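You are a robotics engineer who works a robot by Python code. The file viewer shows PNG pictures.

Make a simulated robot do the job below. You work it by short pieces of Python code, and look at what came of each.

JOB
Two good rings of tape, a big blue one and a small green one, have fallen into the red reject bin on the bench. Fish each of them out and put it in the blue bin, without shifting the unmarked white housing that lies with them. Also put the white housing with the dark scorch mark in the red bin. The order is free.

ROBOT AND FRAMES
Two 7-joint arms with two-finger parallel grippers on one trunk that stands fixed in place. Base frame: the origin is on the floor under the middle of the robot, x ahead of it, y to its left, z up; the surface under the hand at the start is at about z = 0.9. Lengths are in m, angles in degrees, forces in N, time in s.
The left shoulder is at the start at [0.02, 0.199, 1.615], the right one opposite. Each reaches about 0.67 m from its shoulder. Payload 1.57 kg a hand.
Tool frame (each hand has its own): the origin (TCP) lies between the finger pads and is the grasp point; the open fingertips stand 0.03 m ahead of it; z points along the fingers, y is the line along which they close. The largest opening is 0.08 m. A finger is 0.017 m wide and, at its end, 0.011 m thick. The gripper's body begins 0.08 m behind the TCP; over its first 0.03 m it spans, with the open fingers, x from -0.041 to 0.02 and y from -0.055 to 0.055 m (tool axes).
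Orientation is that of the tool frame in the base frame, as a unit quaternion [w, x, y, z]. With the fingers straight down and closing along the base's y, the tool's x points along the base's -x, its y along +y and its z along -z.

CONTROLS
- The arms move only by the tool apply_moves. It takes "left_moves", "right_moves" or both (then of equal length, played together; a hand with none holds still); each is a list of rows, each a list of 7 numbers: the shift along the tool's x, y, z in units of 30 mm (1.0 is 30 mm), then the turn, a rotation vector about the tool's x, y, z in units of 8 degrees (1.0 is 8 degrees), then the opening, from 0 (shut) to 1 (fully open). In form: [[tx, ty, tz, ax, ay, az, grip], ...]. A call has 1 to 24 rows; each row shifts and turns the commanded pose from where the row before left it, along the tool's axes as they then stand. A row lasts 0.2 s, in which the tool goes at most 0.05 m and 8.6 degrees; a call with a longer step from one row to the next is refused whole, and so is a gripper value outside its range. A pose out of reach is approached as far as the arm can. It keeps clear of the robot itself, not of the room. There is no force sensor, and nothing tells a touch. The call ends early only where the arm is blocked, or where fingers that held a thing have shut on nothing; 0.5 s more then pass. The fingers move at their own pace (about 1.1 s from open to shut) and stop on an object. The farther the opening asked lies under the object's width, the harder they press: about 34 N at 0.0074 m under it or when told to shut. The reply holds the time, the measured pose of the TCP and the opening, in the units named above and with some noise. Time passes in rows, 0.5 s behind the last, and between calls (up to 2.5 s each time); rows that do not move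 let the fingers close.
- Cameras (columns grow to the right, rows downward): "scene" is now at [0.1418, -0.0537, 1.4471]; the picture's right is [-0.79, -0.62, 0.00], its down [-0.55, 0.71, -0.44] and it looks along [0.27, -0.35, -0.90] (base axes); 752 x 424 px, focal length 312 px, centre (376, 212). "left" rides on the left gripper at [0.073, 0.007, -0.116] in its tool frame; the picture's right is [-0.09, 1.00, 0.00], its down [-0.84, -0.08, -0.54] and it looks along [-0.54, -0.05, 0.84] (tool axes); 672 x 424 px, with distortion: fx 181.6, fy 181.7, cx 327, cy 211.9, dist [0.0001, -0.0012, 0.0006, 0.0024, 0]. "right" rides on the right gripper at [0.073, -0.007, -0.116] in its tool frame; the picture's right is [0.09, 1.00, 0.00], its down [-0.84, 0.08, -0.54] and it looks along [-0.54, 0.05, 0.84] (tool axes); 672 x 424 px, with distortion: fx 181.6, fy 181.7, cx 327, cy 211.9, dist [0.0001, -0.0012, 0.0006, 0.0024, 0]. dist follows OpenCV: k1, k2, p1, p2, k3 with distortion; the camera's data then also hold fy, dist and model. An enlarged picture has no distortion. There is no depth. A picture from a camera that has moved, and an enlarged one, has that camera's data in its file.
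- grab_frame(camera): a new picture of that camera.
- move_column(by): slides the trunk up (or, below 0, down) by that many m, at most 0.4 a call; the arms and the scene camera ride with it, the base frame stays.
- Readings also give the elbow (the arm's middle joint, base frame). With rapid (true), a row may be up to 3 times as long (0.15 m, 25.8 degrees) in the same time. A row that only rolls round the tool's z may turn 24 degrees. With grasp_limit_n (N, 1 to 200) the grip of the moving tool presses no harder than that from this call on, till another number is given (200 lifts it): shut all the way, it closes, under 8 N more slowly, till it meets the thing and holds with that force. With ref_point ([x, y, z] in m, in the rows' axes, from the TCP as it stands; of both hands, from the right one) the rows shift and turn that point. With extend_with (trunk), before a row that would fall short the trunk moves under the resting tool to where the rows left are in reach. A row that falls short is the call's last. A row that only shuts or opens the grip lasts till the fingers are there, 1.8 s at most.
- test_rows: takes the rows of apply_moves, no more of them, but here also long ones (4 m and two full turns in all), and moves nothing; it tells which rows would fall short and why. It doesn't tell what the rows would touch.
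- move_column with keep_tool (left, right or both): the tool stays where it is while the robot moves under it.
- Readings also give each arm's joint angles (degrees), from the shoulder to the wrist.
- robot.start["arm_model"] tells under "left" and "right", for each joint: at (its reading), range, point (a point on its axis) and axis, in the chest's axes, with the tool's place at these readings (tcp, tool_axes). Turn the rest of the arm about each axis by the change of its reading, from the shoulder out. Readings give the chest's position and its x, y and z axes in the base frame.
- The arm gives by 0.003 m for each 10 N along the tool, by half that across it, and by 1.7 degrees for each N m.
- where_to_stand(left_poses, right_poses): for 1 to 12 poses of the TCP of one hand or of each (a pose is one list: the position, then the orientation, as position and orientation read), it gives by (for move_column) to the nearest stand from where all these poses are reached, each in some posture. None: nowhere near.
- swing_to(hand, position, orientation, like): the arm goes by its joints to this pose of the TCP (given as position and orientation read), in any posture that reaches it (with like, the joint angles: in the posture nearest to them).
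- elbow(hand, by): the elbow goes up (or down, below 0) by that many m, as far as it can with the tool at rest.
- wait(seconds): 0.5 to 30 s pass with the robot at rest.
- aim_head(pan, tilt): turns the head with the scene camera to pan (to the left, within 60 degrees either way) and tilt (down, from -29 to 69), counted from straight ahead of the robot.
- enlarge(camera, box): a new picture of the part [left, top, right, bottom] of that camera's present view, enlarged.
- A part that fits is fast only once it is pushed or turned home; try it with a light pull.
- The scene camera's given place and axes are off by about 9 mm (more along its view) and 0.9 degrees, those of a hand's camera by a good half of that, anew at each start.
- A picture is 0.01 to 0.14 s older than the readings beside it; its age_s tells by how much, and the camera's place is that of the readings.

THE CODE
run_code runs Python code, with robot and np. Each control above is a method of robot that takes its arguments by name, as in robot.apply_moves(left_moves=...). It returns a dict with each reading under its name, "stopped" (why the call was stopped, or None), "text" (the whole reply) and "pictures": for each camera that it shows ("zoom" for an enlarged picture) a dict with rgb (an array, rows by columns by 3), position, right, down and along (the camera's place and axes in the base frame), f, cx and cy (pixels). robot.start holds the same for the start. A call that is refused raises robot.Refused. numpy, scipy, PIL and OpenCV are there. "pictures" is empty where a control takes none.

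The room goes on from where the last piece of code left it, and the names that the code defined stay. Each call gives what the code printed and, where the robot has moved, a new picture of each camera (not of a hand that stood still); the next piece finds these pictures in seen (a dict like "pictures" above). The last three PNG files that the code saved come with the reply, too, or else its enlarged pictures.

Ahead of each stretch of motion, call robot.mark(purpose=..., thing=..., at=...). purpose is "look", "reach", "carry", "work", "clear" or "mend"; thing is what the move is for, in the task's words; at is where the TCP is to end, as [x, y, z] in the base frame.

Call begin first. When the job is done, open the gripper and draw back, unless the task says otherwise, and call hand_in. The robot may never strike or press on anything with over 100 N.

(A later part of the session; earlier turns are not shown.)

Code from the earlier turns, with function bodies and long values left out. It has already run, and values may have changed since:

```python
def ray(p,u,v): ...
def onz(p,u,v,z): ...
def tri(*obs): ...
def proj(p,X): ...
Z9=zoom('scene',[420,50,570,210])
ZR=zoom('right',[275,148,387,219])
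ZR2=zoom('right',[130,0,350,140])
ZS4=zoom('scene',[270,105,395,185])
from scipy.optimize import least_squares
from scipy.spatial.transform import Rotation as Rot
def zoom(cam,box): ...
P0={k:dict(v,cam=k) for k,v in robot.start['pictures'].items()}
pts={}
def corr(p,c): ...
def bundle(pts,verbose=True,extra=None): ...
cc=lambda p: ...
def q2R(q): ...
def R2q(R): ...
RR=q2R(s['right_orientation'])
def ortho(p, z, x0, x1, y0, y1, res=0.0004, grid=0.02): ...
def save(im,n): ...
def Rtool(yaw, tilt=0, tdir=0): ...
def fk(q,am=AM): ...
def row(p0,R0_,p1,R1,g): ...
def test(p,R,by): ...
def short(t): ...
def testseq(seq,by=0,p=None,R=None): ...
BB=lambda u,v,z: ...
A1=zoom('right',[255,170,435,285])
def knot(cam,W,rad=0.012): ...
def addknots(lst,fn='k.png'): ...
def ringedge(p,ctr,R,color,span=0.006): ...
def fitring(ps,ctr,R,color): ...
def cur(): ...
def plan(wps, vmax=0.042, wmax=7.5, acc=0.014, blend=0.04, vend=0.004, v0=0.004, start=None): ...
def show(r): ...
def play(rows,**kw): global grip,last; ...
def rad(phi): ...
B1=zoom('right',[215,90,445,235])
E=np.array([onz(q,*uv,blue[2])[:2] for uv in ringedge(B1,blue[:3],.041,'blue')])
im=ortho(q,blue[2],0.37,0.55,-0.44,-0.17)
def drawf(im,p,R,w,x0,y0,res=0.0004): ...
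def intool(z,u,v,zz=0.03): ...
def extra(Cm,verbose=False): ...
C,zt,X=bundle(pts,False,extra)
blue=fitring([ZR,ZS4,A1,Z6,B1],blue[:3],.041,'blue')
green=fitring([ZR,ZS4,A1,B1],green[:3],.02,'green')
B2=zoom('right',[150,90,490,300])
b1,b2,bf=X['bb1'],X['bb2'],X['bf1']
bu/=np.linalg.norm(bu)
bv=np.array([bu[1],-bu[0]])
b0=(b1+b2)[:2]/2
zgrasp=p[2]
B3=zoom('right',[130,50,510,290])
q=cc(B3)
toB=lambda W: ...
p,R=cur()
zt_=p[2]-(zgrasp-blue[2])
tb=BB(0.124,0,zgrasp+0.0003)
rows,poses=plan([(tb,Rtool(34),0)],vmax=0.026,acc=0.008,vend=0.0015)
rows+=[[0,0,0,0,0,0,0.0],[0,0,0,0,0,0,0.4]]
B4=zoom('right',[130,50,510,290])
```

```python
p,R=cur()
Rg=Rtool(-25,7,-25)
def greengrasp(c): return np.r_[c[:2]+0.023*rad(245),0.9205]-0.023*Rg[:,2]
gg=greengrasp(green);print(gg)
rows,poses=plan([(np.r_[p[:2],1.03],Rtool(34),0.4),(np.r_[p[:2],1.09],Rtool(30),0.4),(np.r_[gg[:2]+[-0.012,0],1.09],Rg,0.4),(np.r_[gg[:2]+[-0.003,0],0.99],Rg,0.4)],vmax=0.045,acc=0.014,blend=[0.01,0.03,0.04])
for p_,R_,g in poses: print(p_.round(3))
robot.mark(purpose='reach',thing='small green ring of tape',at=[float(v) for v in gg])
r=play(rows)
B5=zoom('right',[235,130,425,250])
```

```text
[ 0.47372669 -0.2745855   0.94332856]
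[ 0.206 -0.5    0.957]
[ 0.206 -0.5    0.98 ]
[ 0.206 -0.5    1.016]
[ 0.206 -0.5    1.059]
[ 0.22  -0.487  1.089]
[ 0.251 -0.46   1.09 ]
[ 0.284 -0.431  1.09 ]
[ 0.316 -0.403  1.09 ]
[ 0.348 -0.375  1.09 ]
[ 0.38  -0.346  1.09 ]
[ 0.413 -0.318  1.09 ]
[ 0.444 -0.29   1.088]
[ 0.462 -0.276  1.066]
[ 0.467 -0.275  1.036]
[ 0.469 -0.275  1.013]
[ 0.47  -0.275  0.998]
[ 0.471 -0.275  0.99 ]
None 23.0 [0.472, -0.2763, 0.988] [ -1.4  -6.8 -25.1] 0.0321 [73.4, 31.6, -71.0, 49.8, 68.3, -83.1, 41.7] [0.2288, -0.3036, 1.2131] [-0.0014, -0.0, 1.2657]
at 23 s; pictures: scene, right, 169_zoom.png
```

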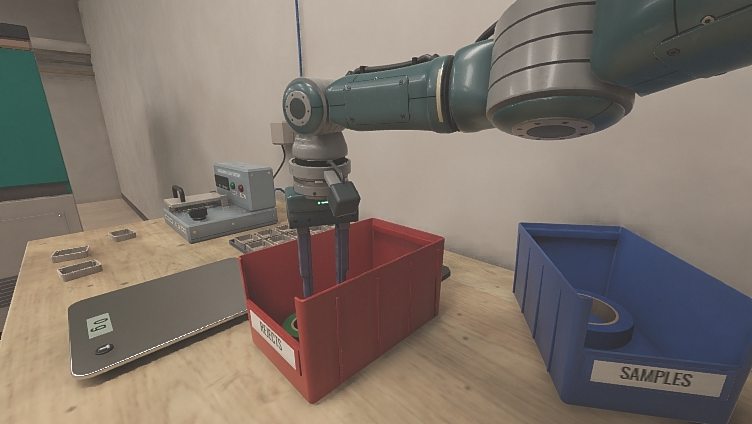

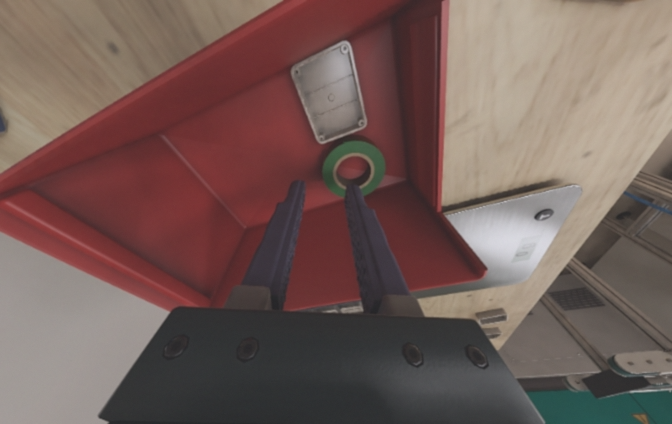

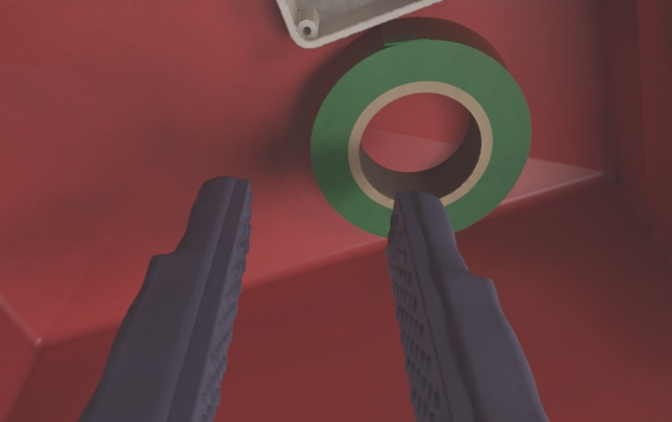

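```python
g=robot.grab_frame(camera='right');print({k:v for k,v in g.items() if k!='pictures'})
print(g['pictures']['right']['position'],r['pictures']['right']['position'],B5['position'])
B6=zoom('right',[240,30,430,150])
q=cc(B5)
E=np.array([onz(q,*uv,green[2])[:2] for uv in ringedge(B5,green[:3],.02,'green')])
print('B5 only',least_squares(lambda v:np.linalg.norm(E-v[:2],axis=1)-v[2],[.486,-.255,.02]).x,len(E))
print('floor',onz(q,38,344,0.909),X['rfloor'],'uh1',onz(q,306,30,X['uh1'][2]),X['uh1'])
pts['rfloor']+=[(B5,38,344),(B2,60,227)];pts['uh1'].append((B5,306,30));pts['uh2'].append((B2,465,305))
C,zt,X=bundle(pts,False,extra);print(zt,C['right'],X['rfloor'],X['rb-x'],X['uh1'],X['uh2'])
green=fitring([ZR,ZS4,A1,B1,B5],green[:3],.02,'green')
q=cc(B5);E=np.array([onz(q,*uv,green[2])[:2] for uv in ringedge(B5,green[:3],.02,'green')])
print('B5 only',least_squares(lambda v:np.linalg.norm(E-v[:2],axis=1)-v[2],[.486,-.255,.02]).x,len(E))
print(intool(B5,249,180),intool(B5,397,191))
im=ortho(q,green[2],0.42,0.55,-0.34,-0.19);drawf(im,greengrasp(green),Rg,0.034,0.42,-0.34);save(im,'o1.png');save(B6['rgb'],'b6.png')
```

```text
{'stopped': None, 'text': 'taken', 'taken': ''}
Traceback (most recent call last):
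  File "code26", line 2, in <module>
    print(g['pictures']['right']['position'],r['pictures']['right']['position'],B5['position'])
                                             ~~~~~~~~~~~~~^^^^^^^^^
KeyError: 'right'
at 23 s; pictures: none, as the robot has not moved
```

```python
print(g['pictures']['right']['position'],seen['right']['position'],B5['position'])
p,R=cur();print(p+R@[0.073,-0.007,-0.116])
B6=zoom('right',[240,30,430,150])
q=cc(B5)
E=np.array([onz(q,*uv,green[2])[:2] for uv in ringedge(B5,green[:3],.02,'green')])
print('B5 only',least_squares(lambda v:np.linalg.norm(E-v[:2],axis=1)-v[2],[.486,-.255,.02]).x,len(E))
print('floor',onz(q,38,344,0.909),X['rfloor'],'uh1',onz(q,306,30,X['uh1'][2]),X['uh1'])
pts['rfloor']+=[(B5,38,344),(B2,60,227)];pts['uh1'].append((B5,306,30));pts['uh2'].append((B2,465,305))
C,zt,X=bundle(pts,False,extra);print(zt,C['right'],X['rfloor'],X['rb-x'],X['uh1'],X['uh2'])
green=fitring([ZR,ZS4,A1,B1,B5],green[:3],.02,'green')
q=cc(B5);E=np.array([onz(q,*uv,green[2])[:2] for uv in ringedge(B5,green[:3],.02,'green')])
print('B5 only',least_squares(lambda v:np.linalg.norm(E-v[:2],axis=1)-v[2],[.486,-.255,.02]).x,len(E))
print(intool(B5,249,180),intool(B5,397,191))
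im=ortho(q,green[2],0.42,0.55,-0.34,-0.19);drawf(im,greengrasp(green),Rg,0.034,0.42,-0.34);save(im,'o1.png');save(B6['rgb'],'b6.png')
```

```text
[ 0.3916 -0.2445  1.0948] [ 0.3916 -0.2445  1.0948] [ 0.3916 -0.2445  1.0948]
[ 0.39068124 -0.24617928  1.09436729]
B5 only [ 0.48383718 -0.25069801  0.02024806] 33
floor [ 0.52253511 -0.41651343  0.909     ] [ 0.52316301 -0.41863155  0.90993806] uh1 [ 0.44368245 -0.26906086  0.92138717] [ 0.44607809 -0.27275251  0.92138717]
0.9010068367402958 [ 6.10933183e-04 -9.35631576e-05  9.51647169e-03  1.82984260e-03
  1.73392140e-04  7.90263701e-03] [ 0.52535755 -0.41639449  0.90657356] [ 0.3873338  -0.4236131   1.02438542] [ 0.44609949 -0.27033511  0.91809677] [ 0.44635002 -0.23498667  0.91837733]
green [ 0.4869 -0.2531  0.9243  0.0205] [60, 60, 60, 30, 42] rms 0.00054
B5 only [ 0.48594467 -0.25137654  0.02031106] 53
[ 0.0075 -0.0163  0.03  ] [0.0076 0.0184 0.03  ]
at 23 s; pictures: o1.png, b6.png
```

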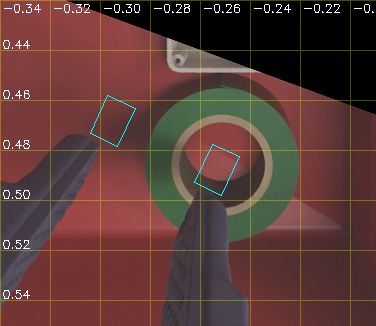

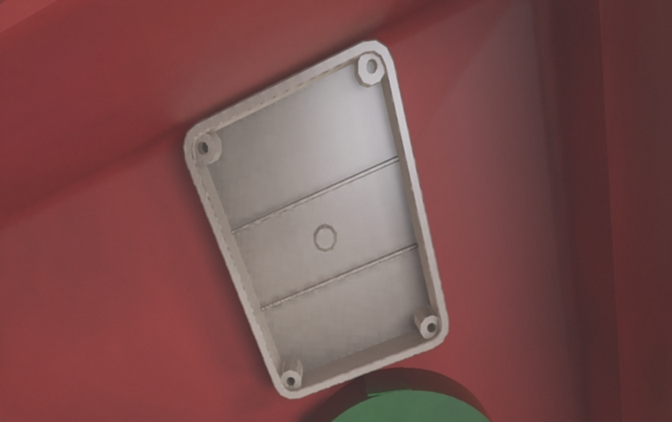

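```python
RC=np.array([P0['right']['right'],P0['right']['down'],P0['right']['along']]).T; RC=RR.T@RC
def tcp_from(z,a,b):
    Rz=np.array([z['right'],z['down'],z['along']]).T@RC.T;U,_,Vt=np.linalg.svd(Rz);Rz=U@Vt
    pz=z['position']-Rz@[0.073,-0.007,-0.116];T=[]
    for uv in (a,b):
        o,d=ray(cc(z),*uv);o=Rz.T@(o-pz);d=Rz.T@d;T.append(o+d*(0.0295-o[2])/d[2])
    m=np.mean(T,0)-[0.008,0,0.0295]
    return pz+Rz@m,Rz
pv,Rv=tcp_from(B5,(249,180),(397,191));print(pv,cur()[0])
gg=greengrasp(np.array([0.48594,-0.25138]));gg[2]=0.9415;print(gg)
rows,poses=plan([(gg+[0,0,0.022],Rg,0.4),(gg,Rg,0.4)],vmax=0.014,acc=0.006,vend=0.002,start=(pv,Rg),blend=0.008)
rows+=[[0,0,0,0,0,0,0.0]]
robot.mark(purpose='reach',thing='small green ring of tape',at=[float(v) for v in gg])
r=play(rows,grasp_limit_n=18)
B7=zoom('right',[205,70,455,240])
```

```text
[ 0.47225863 -0.27530169  0.98860674] [ 0.472  -0.2763  0.988 ]
[ 0.4736794  -0.27104048  0.9415    ]
None 25.9 [0.4749, -0.2726, 0.9436] [ -1.4  -6.8 -25.1] 0.015 [69.0, 26.7, -71.1, 40.7, 66.7, -76.1, 38.4] [0.2353, -0.2851, 1.1913] [-0.0014, -0.0, 1.2657]
at 26 s; pictures: scene, right, 175_zoom.png
```

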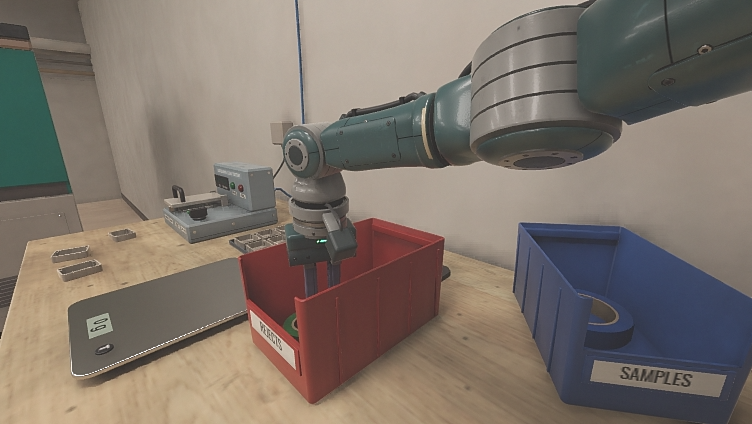

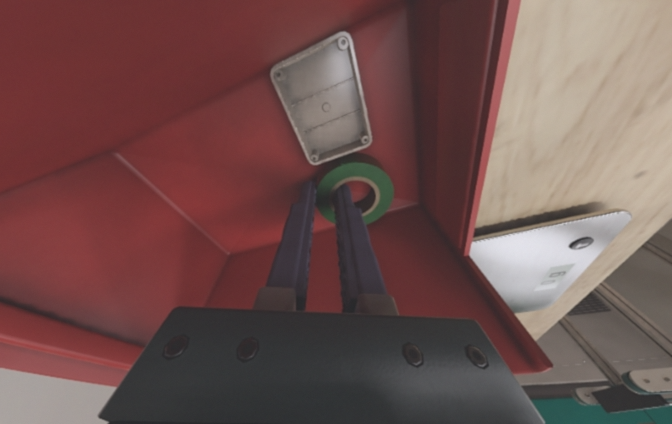

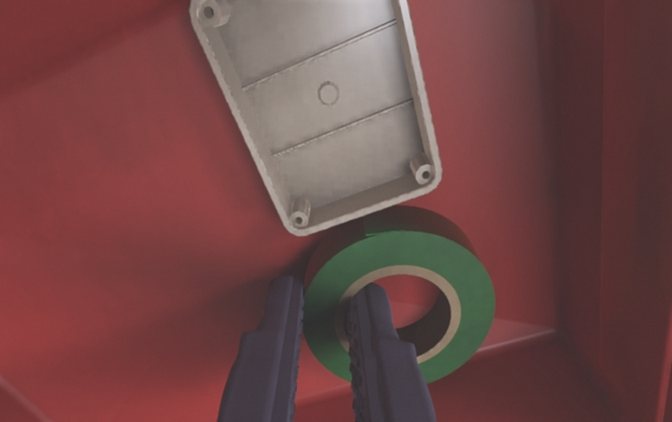

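```python
p,R=cur();zg2=p[2]
Rp=Rtool(-56,7,-56);tg=BB(0.18,-0.008,1.03)
rows,poses=plan([(p+[0,0,0.04],Rg,0),(np.r_[p[:2]+[-0.008,0],1.097],Rg,0),(np.r_[tg[:2],1.097],Rp,0),(tg,Rp,0)],vmax=0.04,acc=0.009,blend=[0.012,0.03,0.03],v0=0.002)
for p_,R_,g in poses: print(p_.round(3))
robot.mark(purpose='carry',thing='small green ring of tape',at=[float(tg[0]),float(tg[1]),0.943])
r=play(rows)
B8=zoom('right',[205,70,455,240])
```

```text
[ 0.475 -0.273  0.95 ]
[ 0.475 -0.273  0.965]
[ 0.474 -0.273  0.989]
[ 0.472 -0.273  1.022]
[ 0.469 -0.273  1.061]
[ 0.455 -0.28   1.094]
[ 0.421 -0.301  1.097]
[ 0.388 -0.322  1.097]
[ 0.354 -0.342  1.097]
[ 0.321 -0.363  1.097]
[ 0.287 -0.384  1.097]
[ 0.253 -0.405  1.097]
[ 0.221 -0.425  1.097]
[ 0.193 -0.442  1.097]
[ 0.172 -0.455  1.087]
[ 0.167 -0.458  1.066]
[ 0.167 -0.458  1.048]
[ 0.167 -0.458  1.037]
[ 0.167 -0.458  1.03 ]
None 30.1 [0.1659, -0.4571, 1.0299] [ -3.5  -6.4 -55.8] 0.0149 [69.2, 117.6, -84.9, 121.2, 84.6, -70.1, 61.7] [-0.0596, -0.4227, 1.2986] [0.0004, 0.0002, 1.2664]
at 30 s; pictures: scene, right, 179_zoom.png
```

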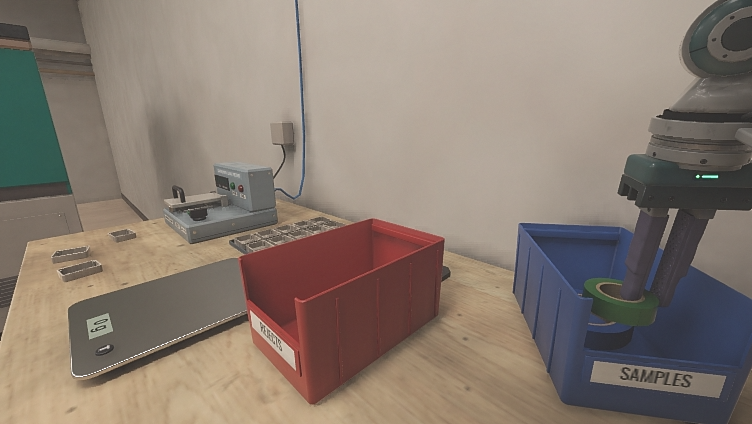

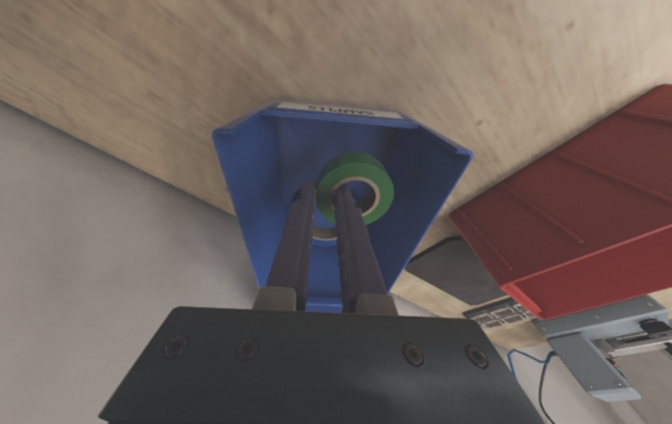

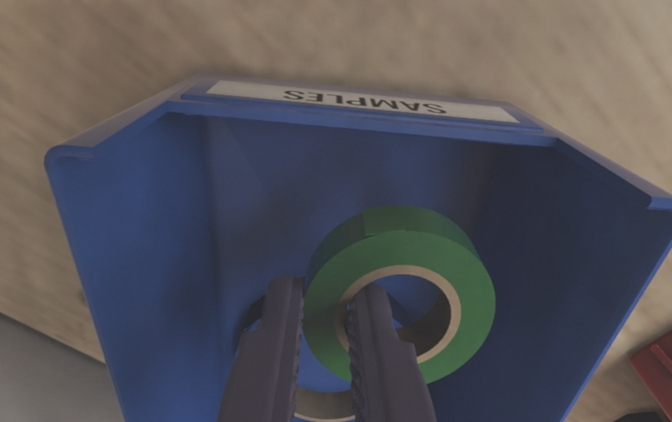

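```python
q=cc(B8);p,R=cur();ztop=p[2]-(zg2-green[2])
gc=p+Rp@[0,0.023,0.02];gc[2]=ztop
E=np.array([onz(q,*uv,ztop)[:2] for uv in ringedge(B8,gc,.02,'green')])
f=least_squares(lambda v:np.linalg.norm(E-v[:2],axis=1)-v[2],[gc[0],gc[1],.02]).x;print('green',toB(np.r_[f[:2],ztop]),f[2],len(E))
for z in (0.96,0.97,0.98): print('front wall top',toB(onz(q,168,110,z)),toB(onz(q,552,146,z)))
print('floor',toB(onz(q,208,118,0.907)),toB(onz(q,494,143,0.907)))
q=cc(B4);print('blue edge',toB(onz(q,372,240,0.931)),'floor front',toB(onz(q,598,110,0.907)),toB(onz(q,497,343,0.907)))
```

```text
green [0.1798 0.0144 1.0106] 0.020272895794911292 32
front wall top [ 0.2223 -0.0664  0.96  ] [0.2242 0.0664 0.96  ]
front wall top [ 0.2247 -0.0633  0.97  ] [0.2264 0.0616 0.97  ]
front wall top [ 0.227  -0.0602  0.98  ] [0.2287 0.0568 0.98  ]
floor [ 0.2083 -0.0655  0.907 ] [0.2108 0.0648 0.907 ]
blue edge [ 0.1315 -0.0117  0.931 ] floor front [ 0.2177 -0.0667  0.907 ] [0.2216 0.0612 0.907 ]
at 30 s; pictures: none, as the robot has not moved
```

```python
tg2=BB(0.177,-0.008,zg2)
rows,poses=plan([(tg2,Rp,0)],vmax=0.022,acc=0.008,vend=0.0015,start=(tg,Rp))
rows+=[[0,0,0,0,0,0,0.0],[0,0,0,0,0,0,0.4]]
robot.mark(purpose='carry',thing='small green ring of tape',at=[float(v) for v in tg2])
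r=play(rows)
B9=zoom('right',[205,70,455,240])
for n in ('hA','hB','hC','hD','hctr'): print(n,X[n].round(4))
```

```text
None 32.3 [0.1673, -0.4592, 0.9437] [ -3.7  -6.4 -56.2] 0.0318 [63.5, 108.0, -100.2, 113.9, 74.0, -51.5, 69.1] [-0.0244, -0.4355, 1.2832] [0.0004, 0.0002, 1.2664]
hA [ 0.435  -0.0423  0.9138]
hB [ 0.4156 -0.0894  0.9139]
hC [ 0.381  -0.0751  0.9138]
hD [ 0.4009 -0.0282  0.9141]
hctr [ 0.4081 -0.0588  0.9038]
at 32 s; pictures: scene, right, 183_zoom.png
```

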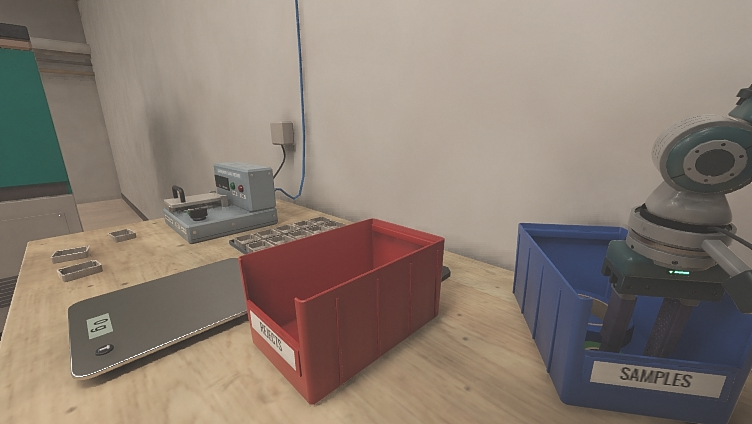

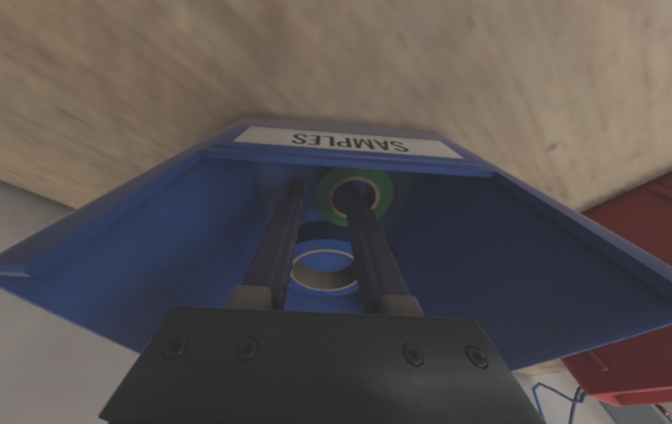

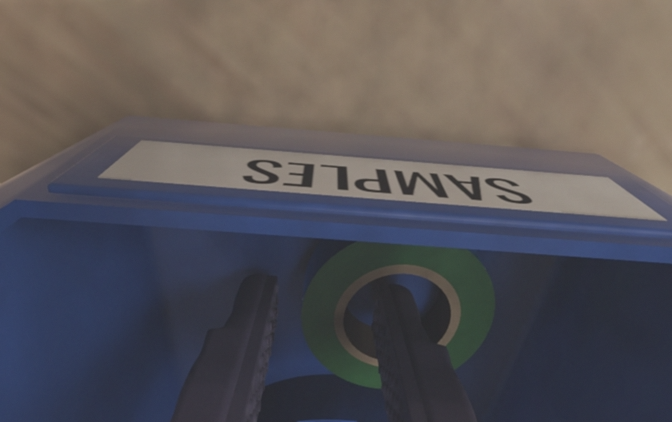

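```python
hc=np.mean([X[n] for n in ('hA','hB','hC','hD')],0);Rh=Rtool(-22.6)
wps=[(np.r_[tg2[:2],0.99],Rp,0.4),(np.r_[tg2[:2],1.085],Rp,0.4),([0.30,-0.30,1.085],Rtool(-40,3,-40),0.6),(np.r_[hc[:2],1.075],Rh,1.0),(np.r_[hc[:2],0.985],Rh,1.0)]
rows,poses=plan(wps,vmax=0.045,acc=0.012,blend=[0.01,0.025,0.08,0.045],start=(tg2,Rp),v0=0.002)
for p_,R_,g in poses: print(p_.round(3),round(g,2))
robot.mark(purpose='reach',thing='white housing with the dark scorch mark',at=[float(hc[0]),float(hc[1]),0.935])
r=play(rows)
H1=zoom('right',[235,110,425,230])
```

```text
[ 0.169 -0.46   0.951] 0.4
[ 0.169 -0.46   0.97 ] 0.4
[ 0.169 -0.46   1.   ] 0.4
[ 0.169 -0.46   1.041] 0.4
[ 0.175 -0.453  1.081] 0.41
[ 0.202 -0.42   1.085] 0.45
[ 0.229 -0.386  1.085] 0.49
[ 0.257 -0.353  1.085] 0.53
[ 0.283 -0.317  1.085] 0.58
[ 0.306 -0.28   1.084] 0.63
[ 0.326 -0.242  1.083] 0.7
[ 0.344 -0.202  1.081] 0.76
[ 0.362 -0.163  1.079] 0.83
[ 0.379 -0.123  1.078] 0.89
[ 0.396 -0.086  1.075] 0.96
[ 0.406 -0.063  1.054] 1.0
[ 0.408 -0.059  1.027] 1.0
[ 0.408 -0.059  1.006] 1.0
[ 0.408 -0.059  0.992] 1.0
[ 0.408 -0.059  0.985] 1.0
None 36.7 [0.407, -0.0591, 0.9845] [ -0.1  -0.1 -22.8] 0.0797 [73.3, 10.4, -78.5, 63.8, 71.5, -90.1, 74.6] [0.2516, -0.217, 1.2018] [0.001, 0.0006, 1.2657]
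at 37 s; pictures: scene, right, 187_zoom.png
```

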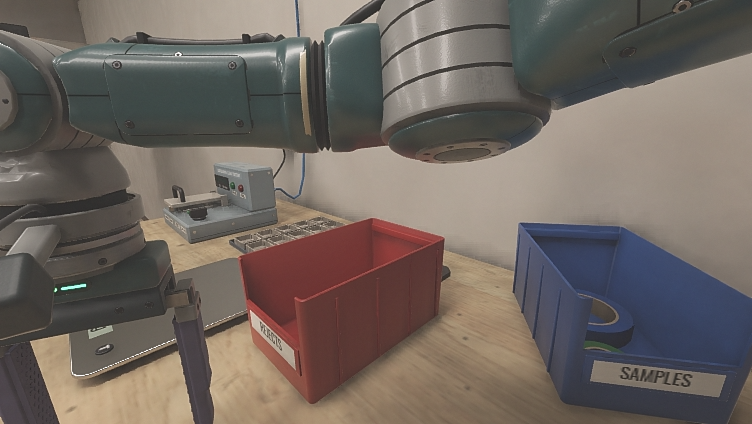

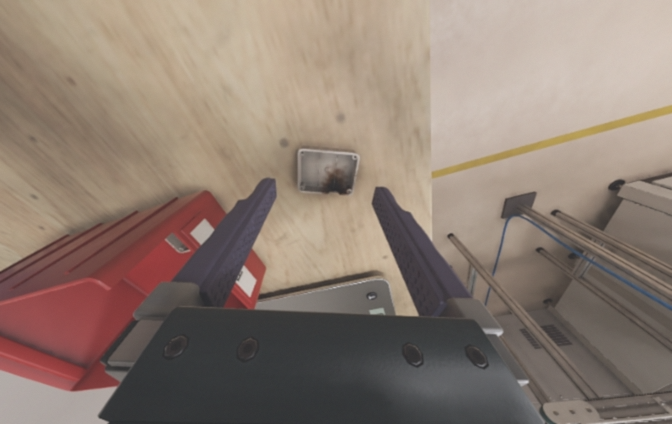

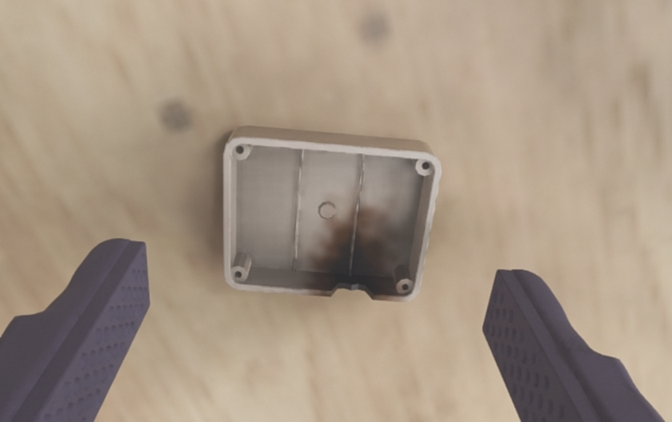

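```python
obs={'hA':(405,287),'hB':(239,275),'hC':(240,150),'hD':(426,166),'hctr':(327,210),'t_k1':(175,116),'t_k2':(374,26)}
for n,uv in obs.items():
    print(n,((onz(cc(H1),*uv,X[n][2])-X[n])*1000).round(1));pts[n].append((H1,*uv))
new=addknots([('right','t_k%d'%i) for i in (7,8,9)])
C,zt,X=bundle(pts,False,extra);print(zt,C['right'],X['rfloor'],X['hA'])
W={n:onz(cc(H1),*uv,X[n][2]) for n,uv in obs.items()}
hc2=np.mean([W[n] for n in ('hA','hB','hC','hD')],0);d=W['hA']-W['hB']+W['hD']-W['hC'];print(hc2,np.degrees(np.arctan2(d[1],d[0]))-90,np.linalg.norm(d)/2)
pv,Rv=tcp_from(H1,(145,242),(497,270));print(pv,np.degrees(Rot.from_matrix(Rv@np.diag([-1.,1,-1])).as_rotvec()))
q=cc(H1);print(np.linalg.norm(onz(q,223,215,X['hA'][2]+0.002)-onz(q,431,232,X['hA'][2]+0.002)))
for z in (0.914,0.916,0.918,0.92): print(z,onz(q,330,143,z),onz(q,330,132,zt))
```

```text
hA [-0.4  2.   0. ]
hB [-0.4  2.2  0. ]
hC [-0.4  2.2  0. ]
hD [-0.6  2.4  0. ]
hctr [-0.7  2.1  0. ]
t_k1 [-0.4  2.   0. ]
t_k2 [-0.6  2.2  0. ]
right t_k7 [0.3 2.7 0. ]
right t_k8 [-0.7  0.7  0. ]
right t_k9 [-0.6  1.4  0. ]
0.8996387522515155 [-4.73915406e-04  4.86177584e-05  1.07451181e-02  2.15134807e-03
  3.37513587e-03  6.82763583e-03] [ 0.52591335 -0.41582032  0.90609155] [ 0.43528975 -0.04099296  0.91223476]
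[ 0.40843179 -0.05734877  0.91227543] -22.438411172227305 0.05111868080396196
[ 0.40823843 -0.05914514  0.98240597] [ -0.27319911  -0.28815962 -22.78577458]
0.05998385048761485
0.914 [ 0.38658798 -0.04979192  0.914     ] [ 0.38714322 -0.0498342   0.89963875]
0.916 [ 0.38609995 -0.04965642  0.916     ] [ 0.38714322 -0.0498342   0.89963875]
0.918 [ 0.38561192 -0.04952091  0.918     ] [ 0.38714322 -0.0498342   0.89963875]
0.92 [ 0.38512389 -0.04938541  0.92      ] [ 0.38714322 -0.0498342   0.89963875]
at 37 s; pictures: k.png
```

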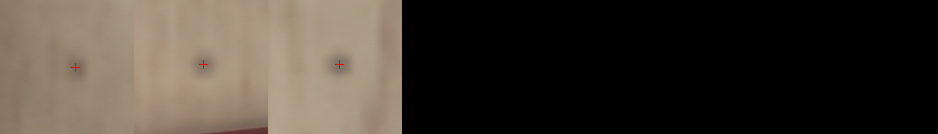

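```python
gh=np.r_[hc2[:2],0.933]
rows,poses=plan([(gh,Rh,0.93)],vmax=0.016,acc=0.007,vend=0.0015,start=(pv,Rh))
rows+=[[0,0,0,0,0,0,0.0]]
robot.mark(purpose='reach',thing='white housing with the dark scorch mark',at=[float(v) for v in gh])
r=play(rows,grasp_limit_n=12)
H2=zoom('right',[235,130,425,250])
```

```text
None 39.9 [0.4087, -0.0565, 0.9346] [ -0.1  -0.1 -22.8] 0.0595 [68.1, 7.0, -80.2, 55.9, 68.0, -83.5, 71.1] [0.246, -0.2037, 1.1809] [0.001, 0.0006, 1.2657]
at 40 s; pictures: scene, right, 197_zoom.png
```

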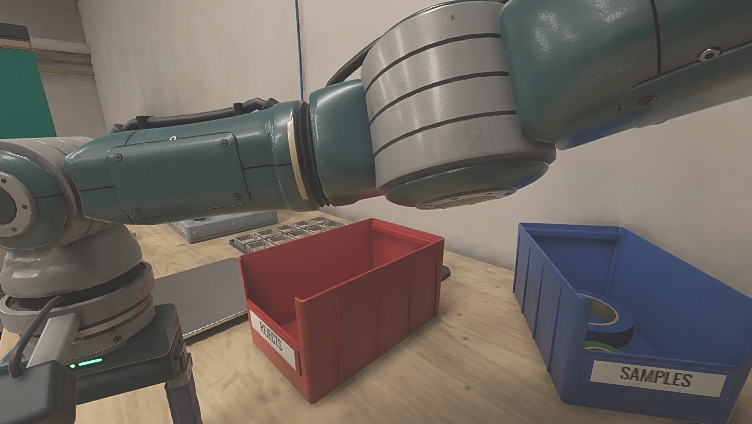

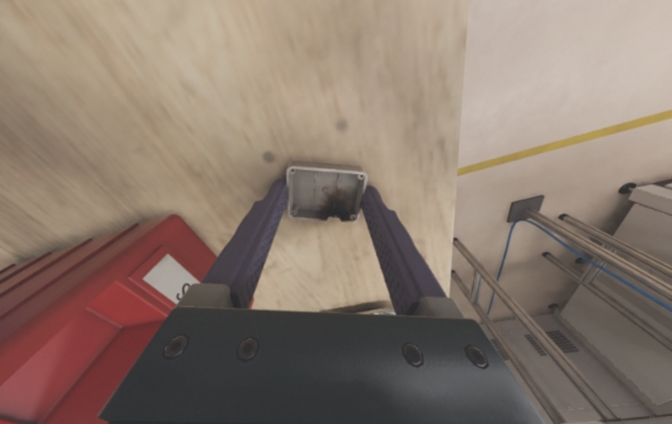

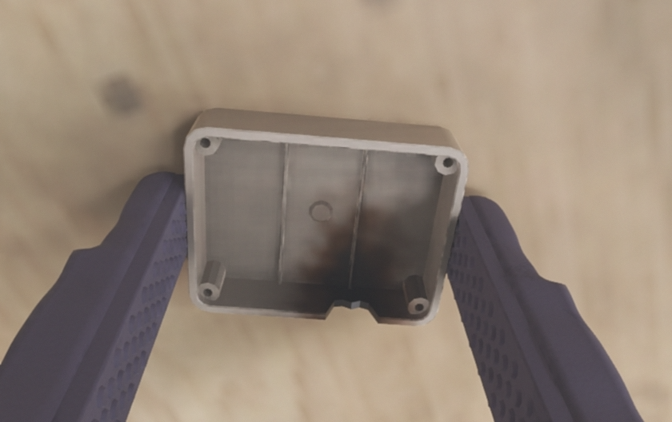

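```python
p,R=cur();zh=p[2]
tr=np.array([0.435,-0.340,0.985]);Rr=Rtool(0)
rows,poses=plan([(p+[0,0,0.04],Rh,0),(np.r_[p[:2]+[0.003,-0.015],1.088],Rtool(-20),0),(np.r_[tr[:2]+[0.003,0],1.088],Rr,0),(tr,Rr,0)],vmax=0.04,acc=0.009,blend=[0.012,0.045,0.04],v0=0.002)
for p_,R_,g in poses: print(p_.round(3))
robot.mark(purpose='carry',thing='white housing with the dark scorch mark',at=[0.435,-0.34,0.94])
r=play(rows)
H3=zoom('right',[205,70,485,245])
```

```text
[ 0.409 -0.056  0.941]
[ 0.409 -0.056  0.955]
[ 0.409 -0.057  0.978]
[ 0.41  -0.061  1.01 ]
[ 0.411 -0.066  1.048]
[ 0.413 -0.085  1.08 ]
[ 0.417 -0.122  1.088]
[ 0.42  -0.161  1.088]
[ 0.424 -0.2    1.088]
[ 0.428 -0.238  1.088]
[ 0.432 -0.277  1.088]
[ 0.435 -0.313  1.087]
[ 0.437 -0.337  1.067]
[ 0.437 -0.34   1.041]
[ 0.436 -0.34   1.019]
[ 0.436 -0.34   1.003]
[ 0.435 -0.34   0.991]
[ 0.435 -0.34   0.985]
None 43.9 [0.433, -0.3402, 0.9862] [0.1 0.  0.2] 0.0595 [73.6, 40.5, -72.7, 47.3, 76.6, -86.3, 5.2] [0.2109, -0.3341, 1.2138] [0.0004, -0.0007, 1.2643]
at 44 s; pictures: scene, right, 201_zoom.png
```

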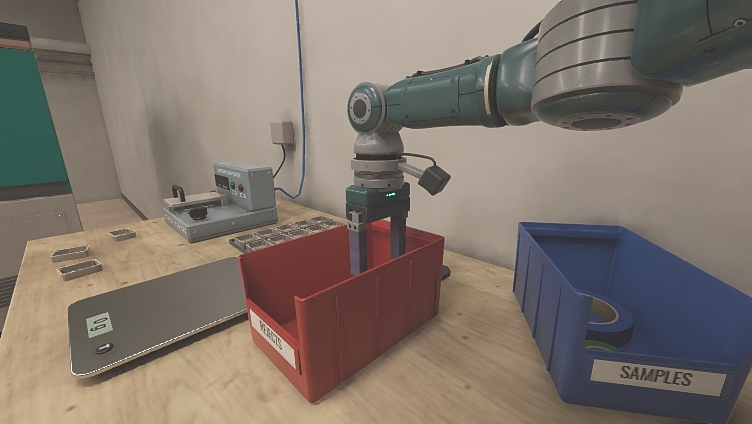

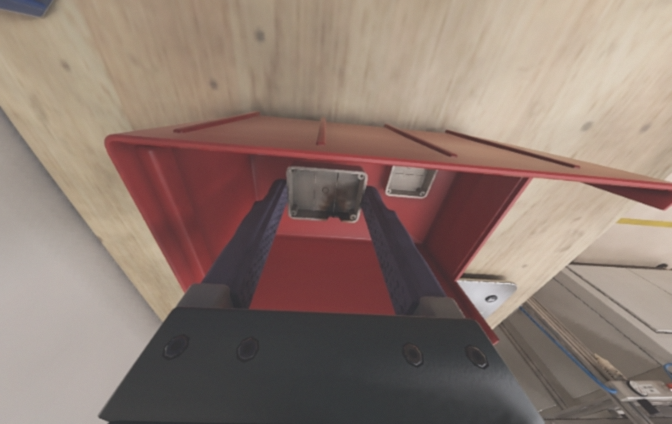

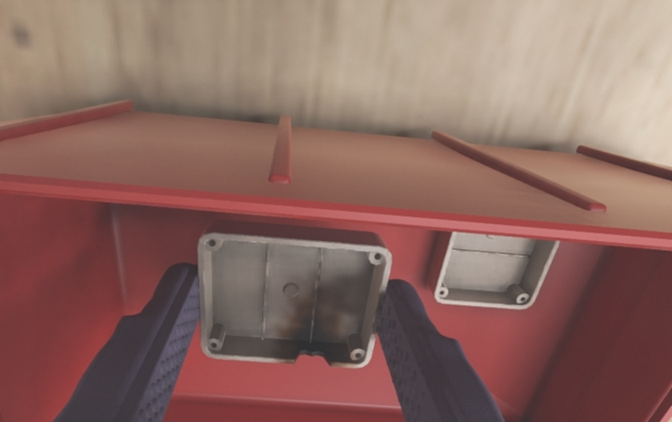

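```python
def zfor(z,a,b,L):
    q=cc(z);return least_squares(lambda v:np.linalg.norm(onz(q,*a,v[0])-onz(q,*b,v[0]))-L,[0.92]).x[0]
Ls=(np.linalg.norm(X['hA']-X['hD'])+np.linalg.norm(X['hB']-X['hC']))/2;Ll=0.0511;print(Ls)
print('held',zfor(H3,(212,243),(378,258),Ll),zfor(H3,(214,345),(358,355),Ll),zfor(H3,(212,243),(214,345),Ls))
print('clean',zfor(H3,(442,293),(523,298.5),Ls),zfor(B6,(203,148),(371,66),Ls),zfor(B6,(203,148),(291,380),Ll),zfor(B7,(299,220),(426,175),Ls),zfor(B7,(299,220),(208,13),Ll))
print('on bench',zfor(H2,(205,143),(449,162),Ll),zfor(H2,(208,292),(419,307),Ll))
print(X['uh1'],X['uh2'],onz(cc(H3),442,293,X['uh1'][2]),onz(cc(H3),523,298.5,X['uh1'][2]))
print('start',onz(cc(ZR),399,175,X['uh1'][2]),onz(cc(ZR),472,180,X['uh1'][2]))
```

```text
0.03730256905874982
held 0.9647825112543821 0.9639971610155863 0.9635442743307114
clean 0.9170716532956152 0.9162799264836918 0.9165008465362547 0.9174051180553993 0.9175382870350955
on bench 0.9134745617157658 0.9126458696809012
[ 0.44685844 -0.27096529  0.91655214] [ 0.44731879 -0.2342802   0.91652476] [ 0.44759888 -0.27132174  0.91655214] [ 0.44713424 -0.23391139  0.91655214]
start [ 0.44771362 -0.27064288  0.91655214] [ 0.44718389 -0.23412922  0.91655214]
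at 44 s; pictures: none, as the robot has not moved
```

```python
tr2=tr+[0,0,-0.0473]
rows,poses=plan([(tr2,Rr,0)],vmax=0.016,acc=0.007,vend=0.001,start=(tr,Rr))
rows+=[[0,0,0,0,0,0,0.0],[0,0,0,0,0,0,0.9]]
robot.mark(purpose='carry',thing='white housing with the dark scorch mark',at=[float(v) for v in tr2])
r=play(rows)
H4=zoom('right',[205,70,485,245])
```

```text
None 45.7 [0.4357, -0.3402, 0.9367] [0.  0.  0.2] 0.0724 [68.9, 34.2, -72.3, 34.9, 75.5, -78.9, -0.6] [0.2207, -0.3151, 1.1957] [0.0005, -0.0007, 1.2642]
at 46 s; pictures: scene, right, 205_zoom.png
```

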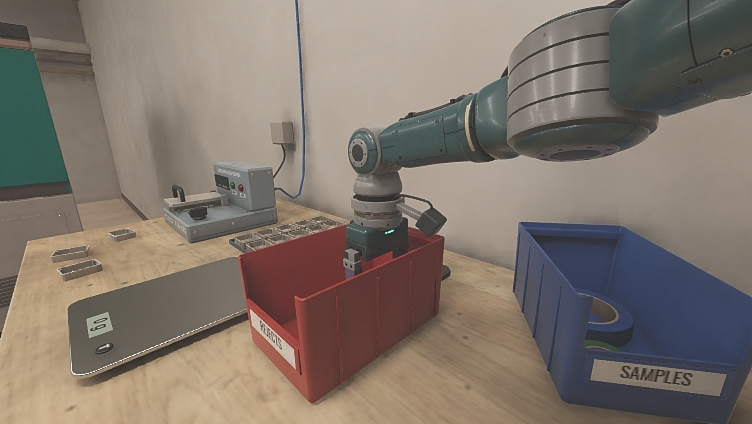

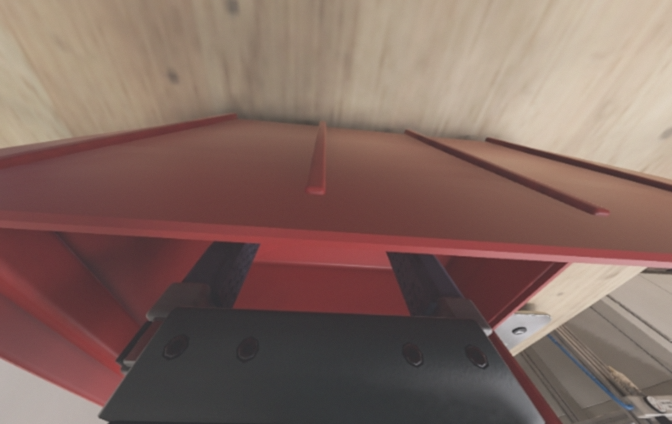

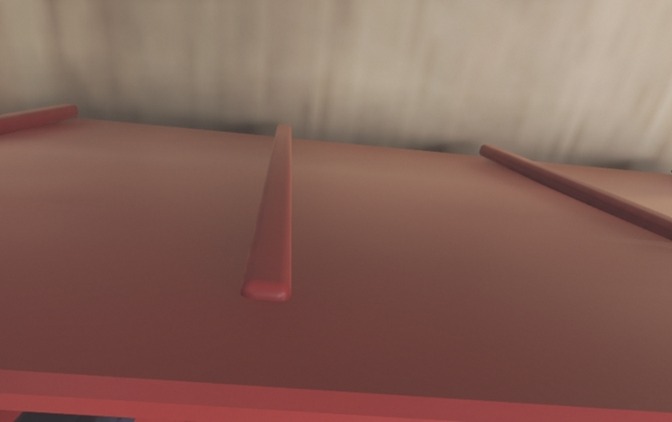

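```python
te=np.array([0.435,-0.34,1.16])
rows,poses=plan([(tr2+[0,0,0.07],Rr,0.9),(te,Rr,1.0)],vmax=0.04,acc=0.012,start=(tr2,Rr),v0=0.002)
robot.mark(purpose='clear',thing='white housing with the dark scorch mark',at=[float(v) for v in te])
r=play(rows)
F1=zoom('right',[230,80,440,212])
F2=zoom('scene',[510,215,752,424])
save(ortho(cc(F1),0.9166,0.37,0.55,-0.44,-0.17),'o1.png')
save(ortho(cc(ZR),0.9166,0.37,0.55,-0.44,-0.17),'o2.png')
save(F2['rgb'],'f2.png')
```

```text
Traceback (most recent call last):
  File "code38", line 4, in <module>
    r=play(rows)
  File "code18", line 29, in play
    assert 'every row' in t,t
           ^^^^^^^^^^^^^^^^
AssertionError: right hand would fall short: row 9, 10 (row 9: the arm would meet the robot's body; short by 0.01 m and 0.0 degrees; the last pose is in reach with the trunk moved by 0.05 m; with extend_with the robot looks for a place from which the rows are in reach)
at 46 s; pictures: scene
```

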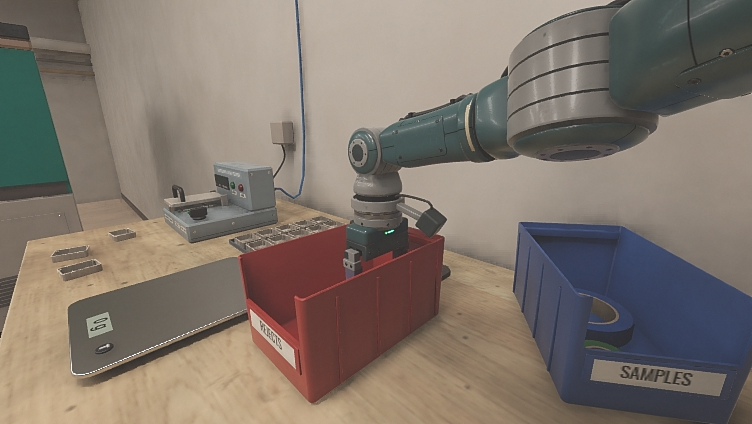

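```python
te=np.array([0.435,-0.34,1.12])
rows,poses=plan([(tr2+[0,0,0.07],Rr,0.9),(te,Rr,1.0)],vmax=0.04,acc=0.012,start=(tr2,Rr),v0=0.002)
robot.mark(purpose='clear',thing='white housing with the dark scorch mark',at=[float(v) for v in te])
r=play(rows)
F1=zoom('right',[230,70,470,220])
F2=zoom('scene',[510,215,752,424])
save(ortho(cc(F1),0.9166,0.37,0.55,-0.44,-0.17),'o1.png')
save(ortho(cc(ZR),0.9166,0.37,0.55,-0.44,-0.17),'o2.png')
save(F2['rgb'],'f2.png')
```

```text
None 47.9 [0.4348, -0.3401, 1.1193] [ 0.2 -0.3  0.1] 0.0787 [91.7, 40.9, -72.3, 48.0, 78.1, -104.5, 5.7] [0.2156, -0.3358, 1.2776] [0.0005, -0.0007, 1.2648]
at 48 s; pictures: scene, right, o1.png, o2.png, f2.png
```

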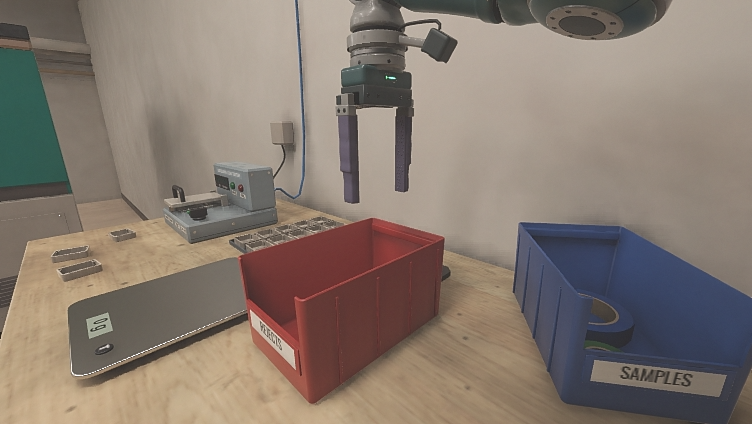

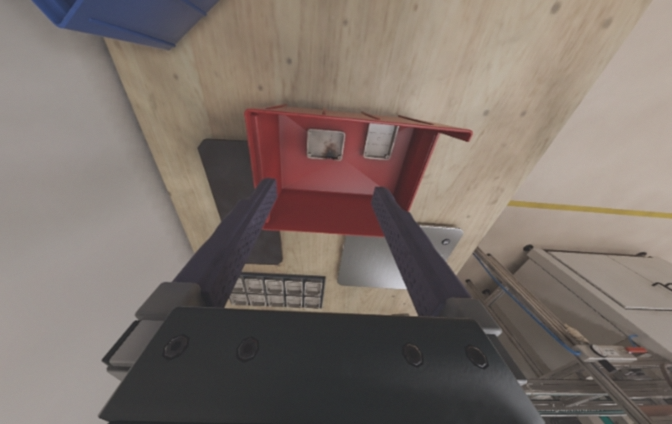

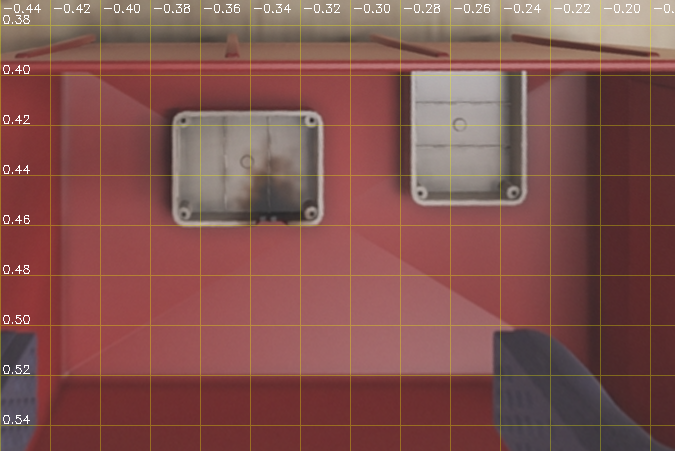

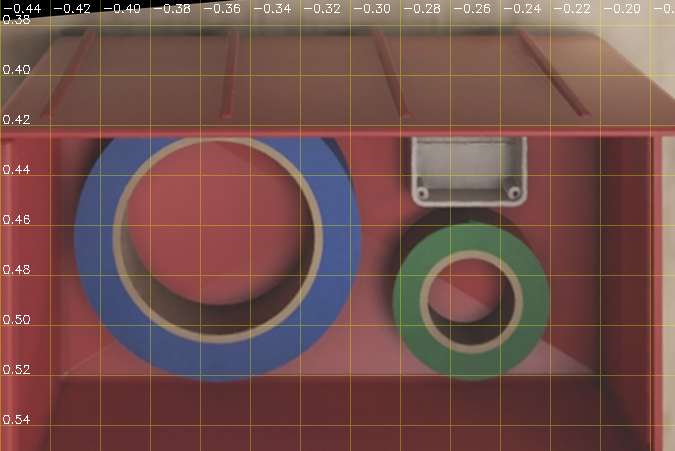

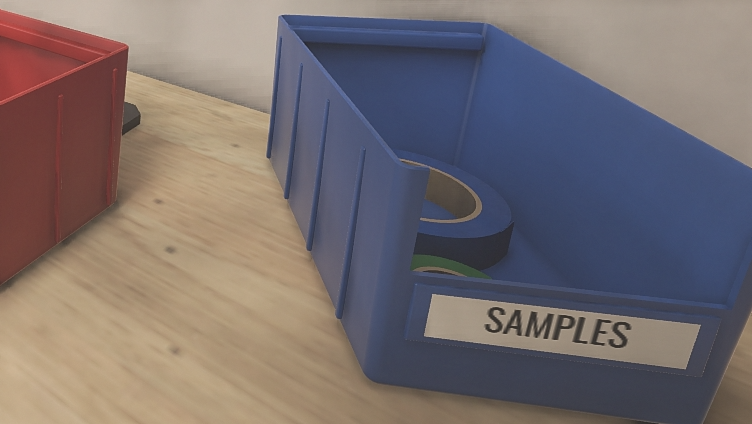

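Request:
hand_in()

```text
Handed in.
```

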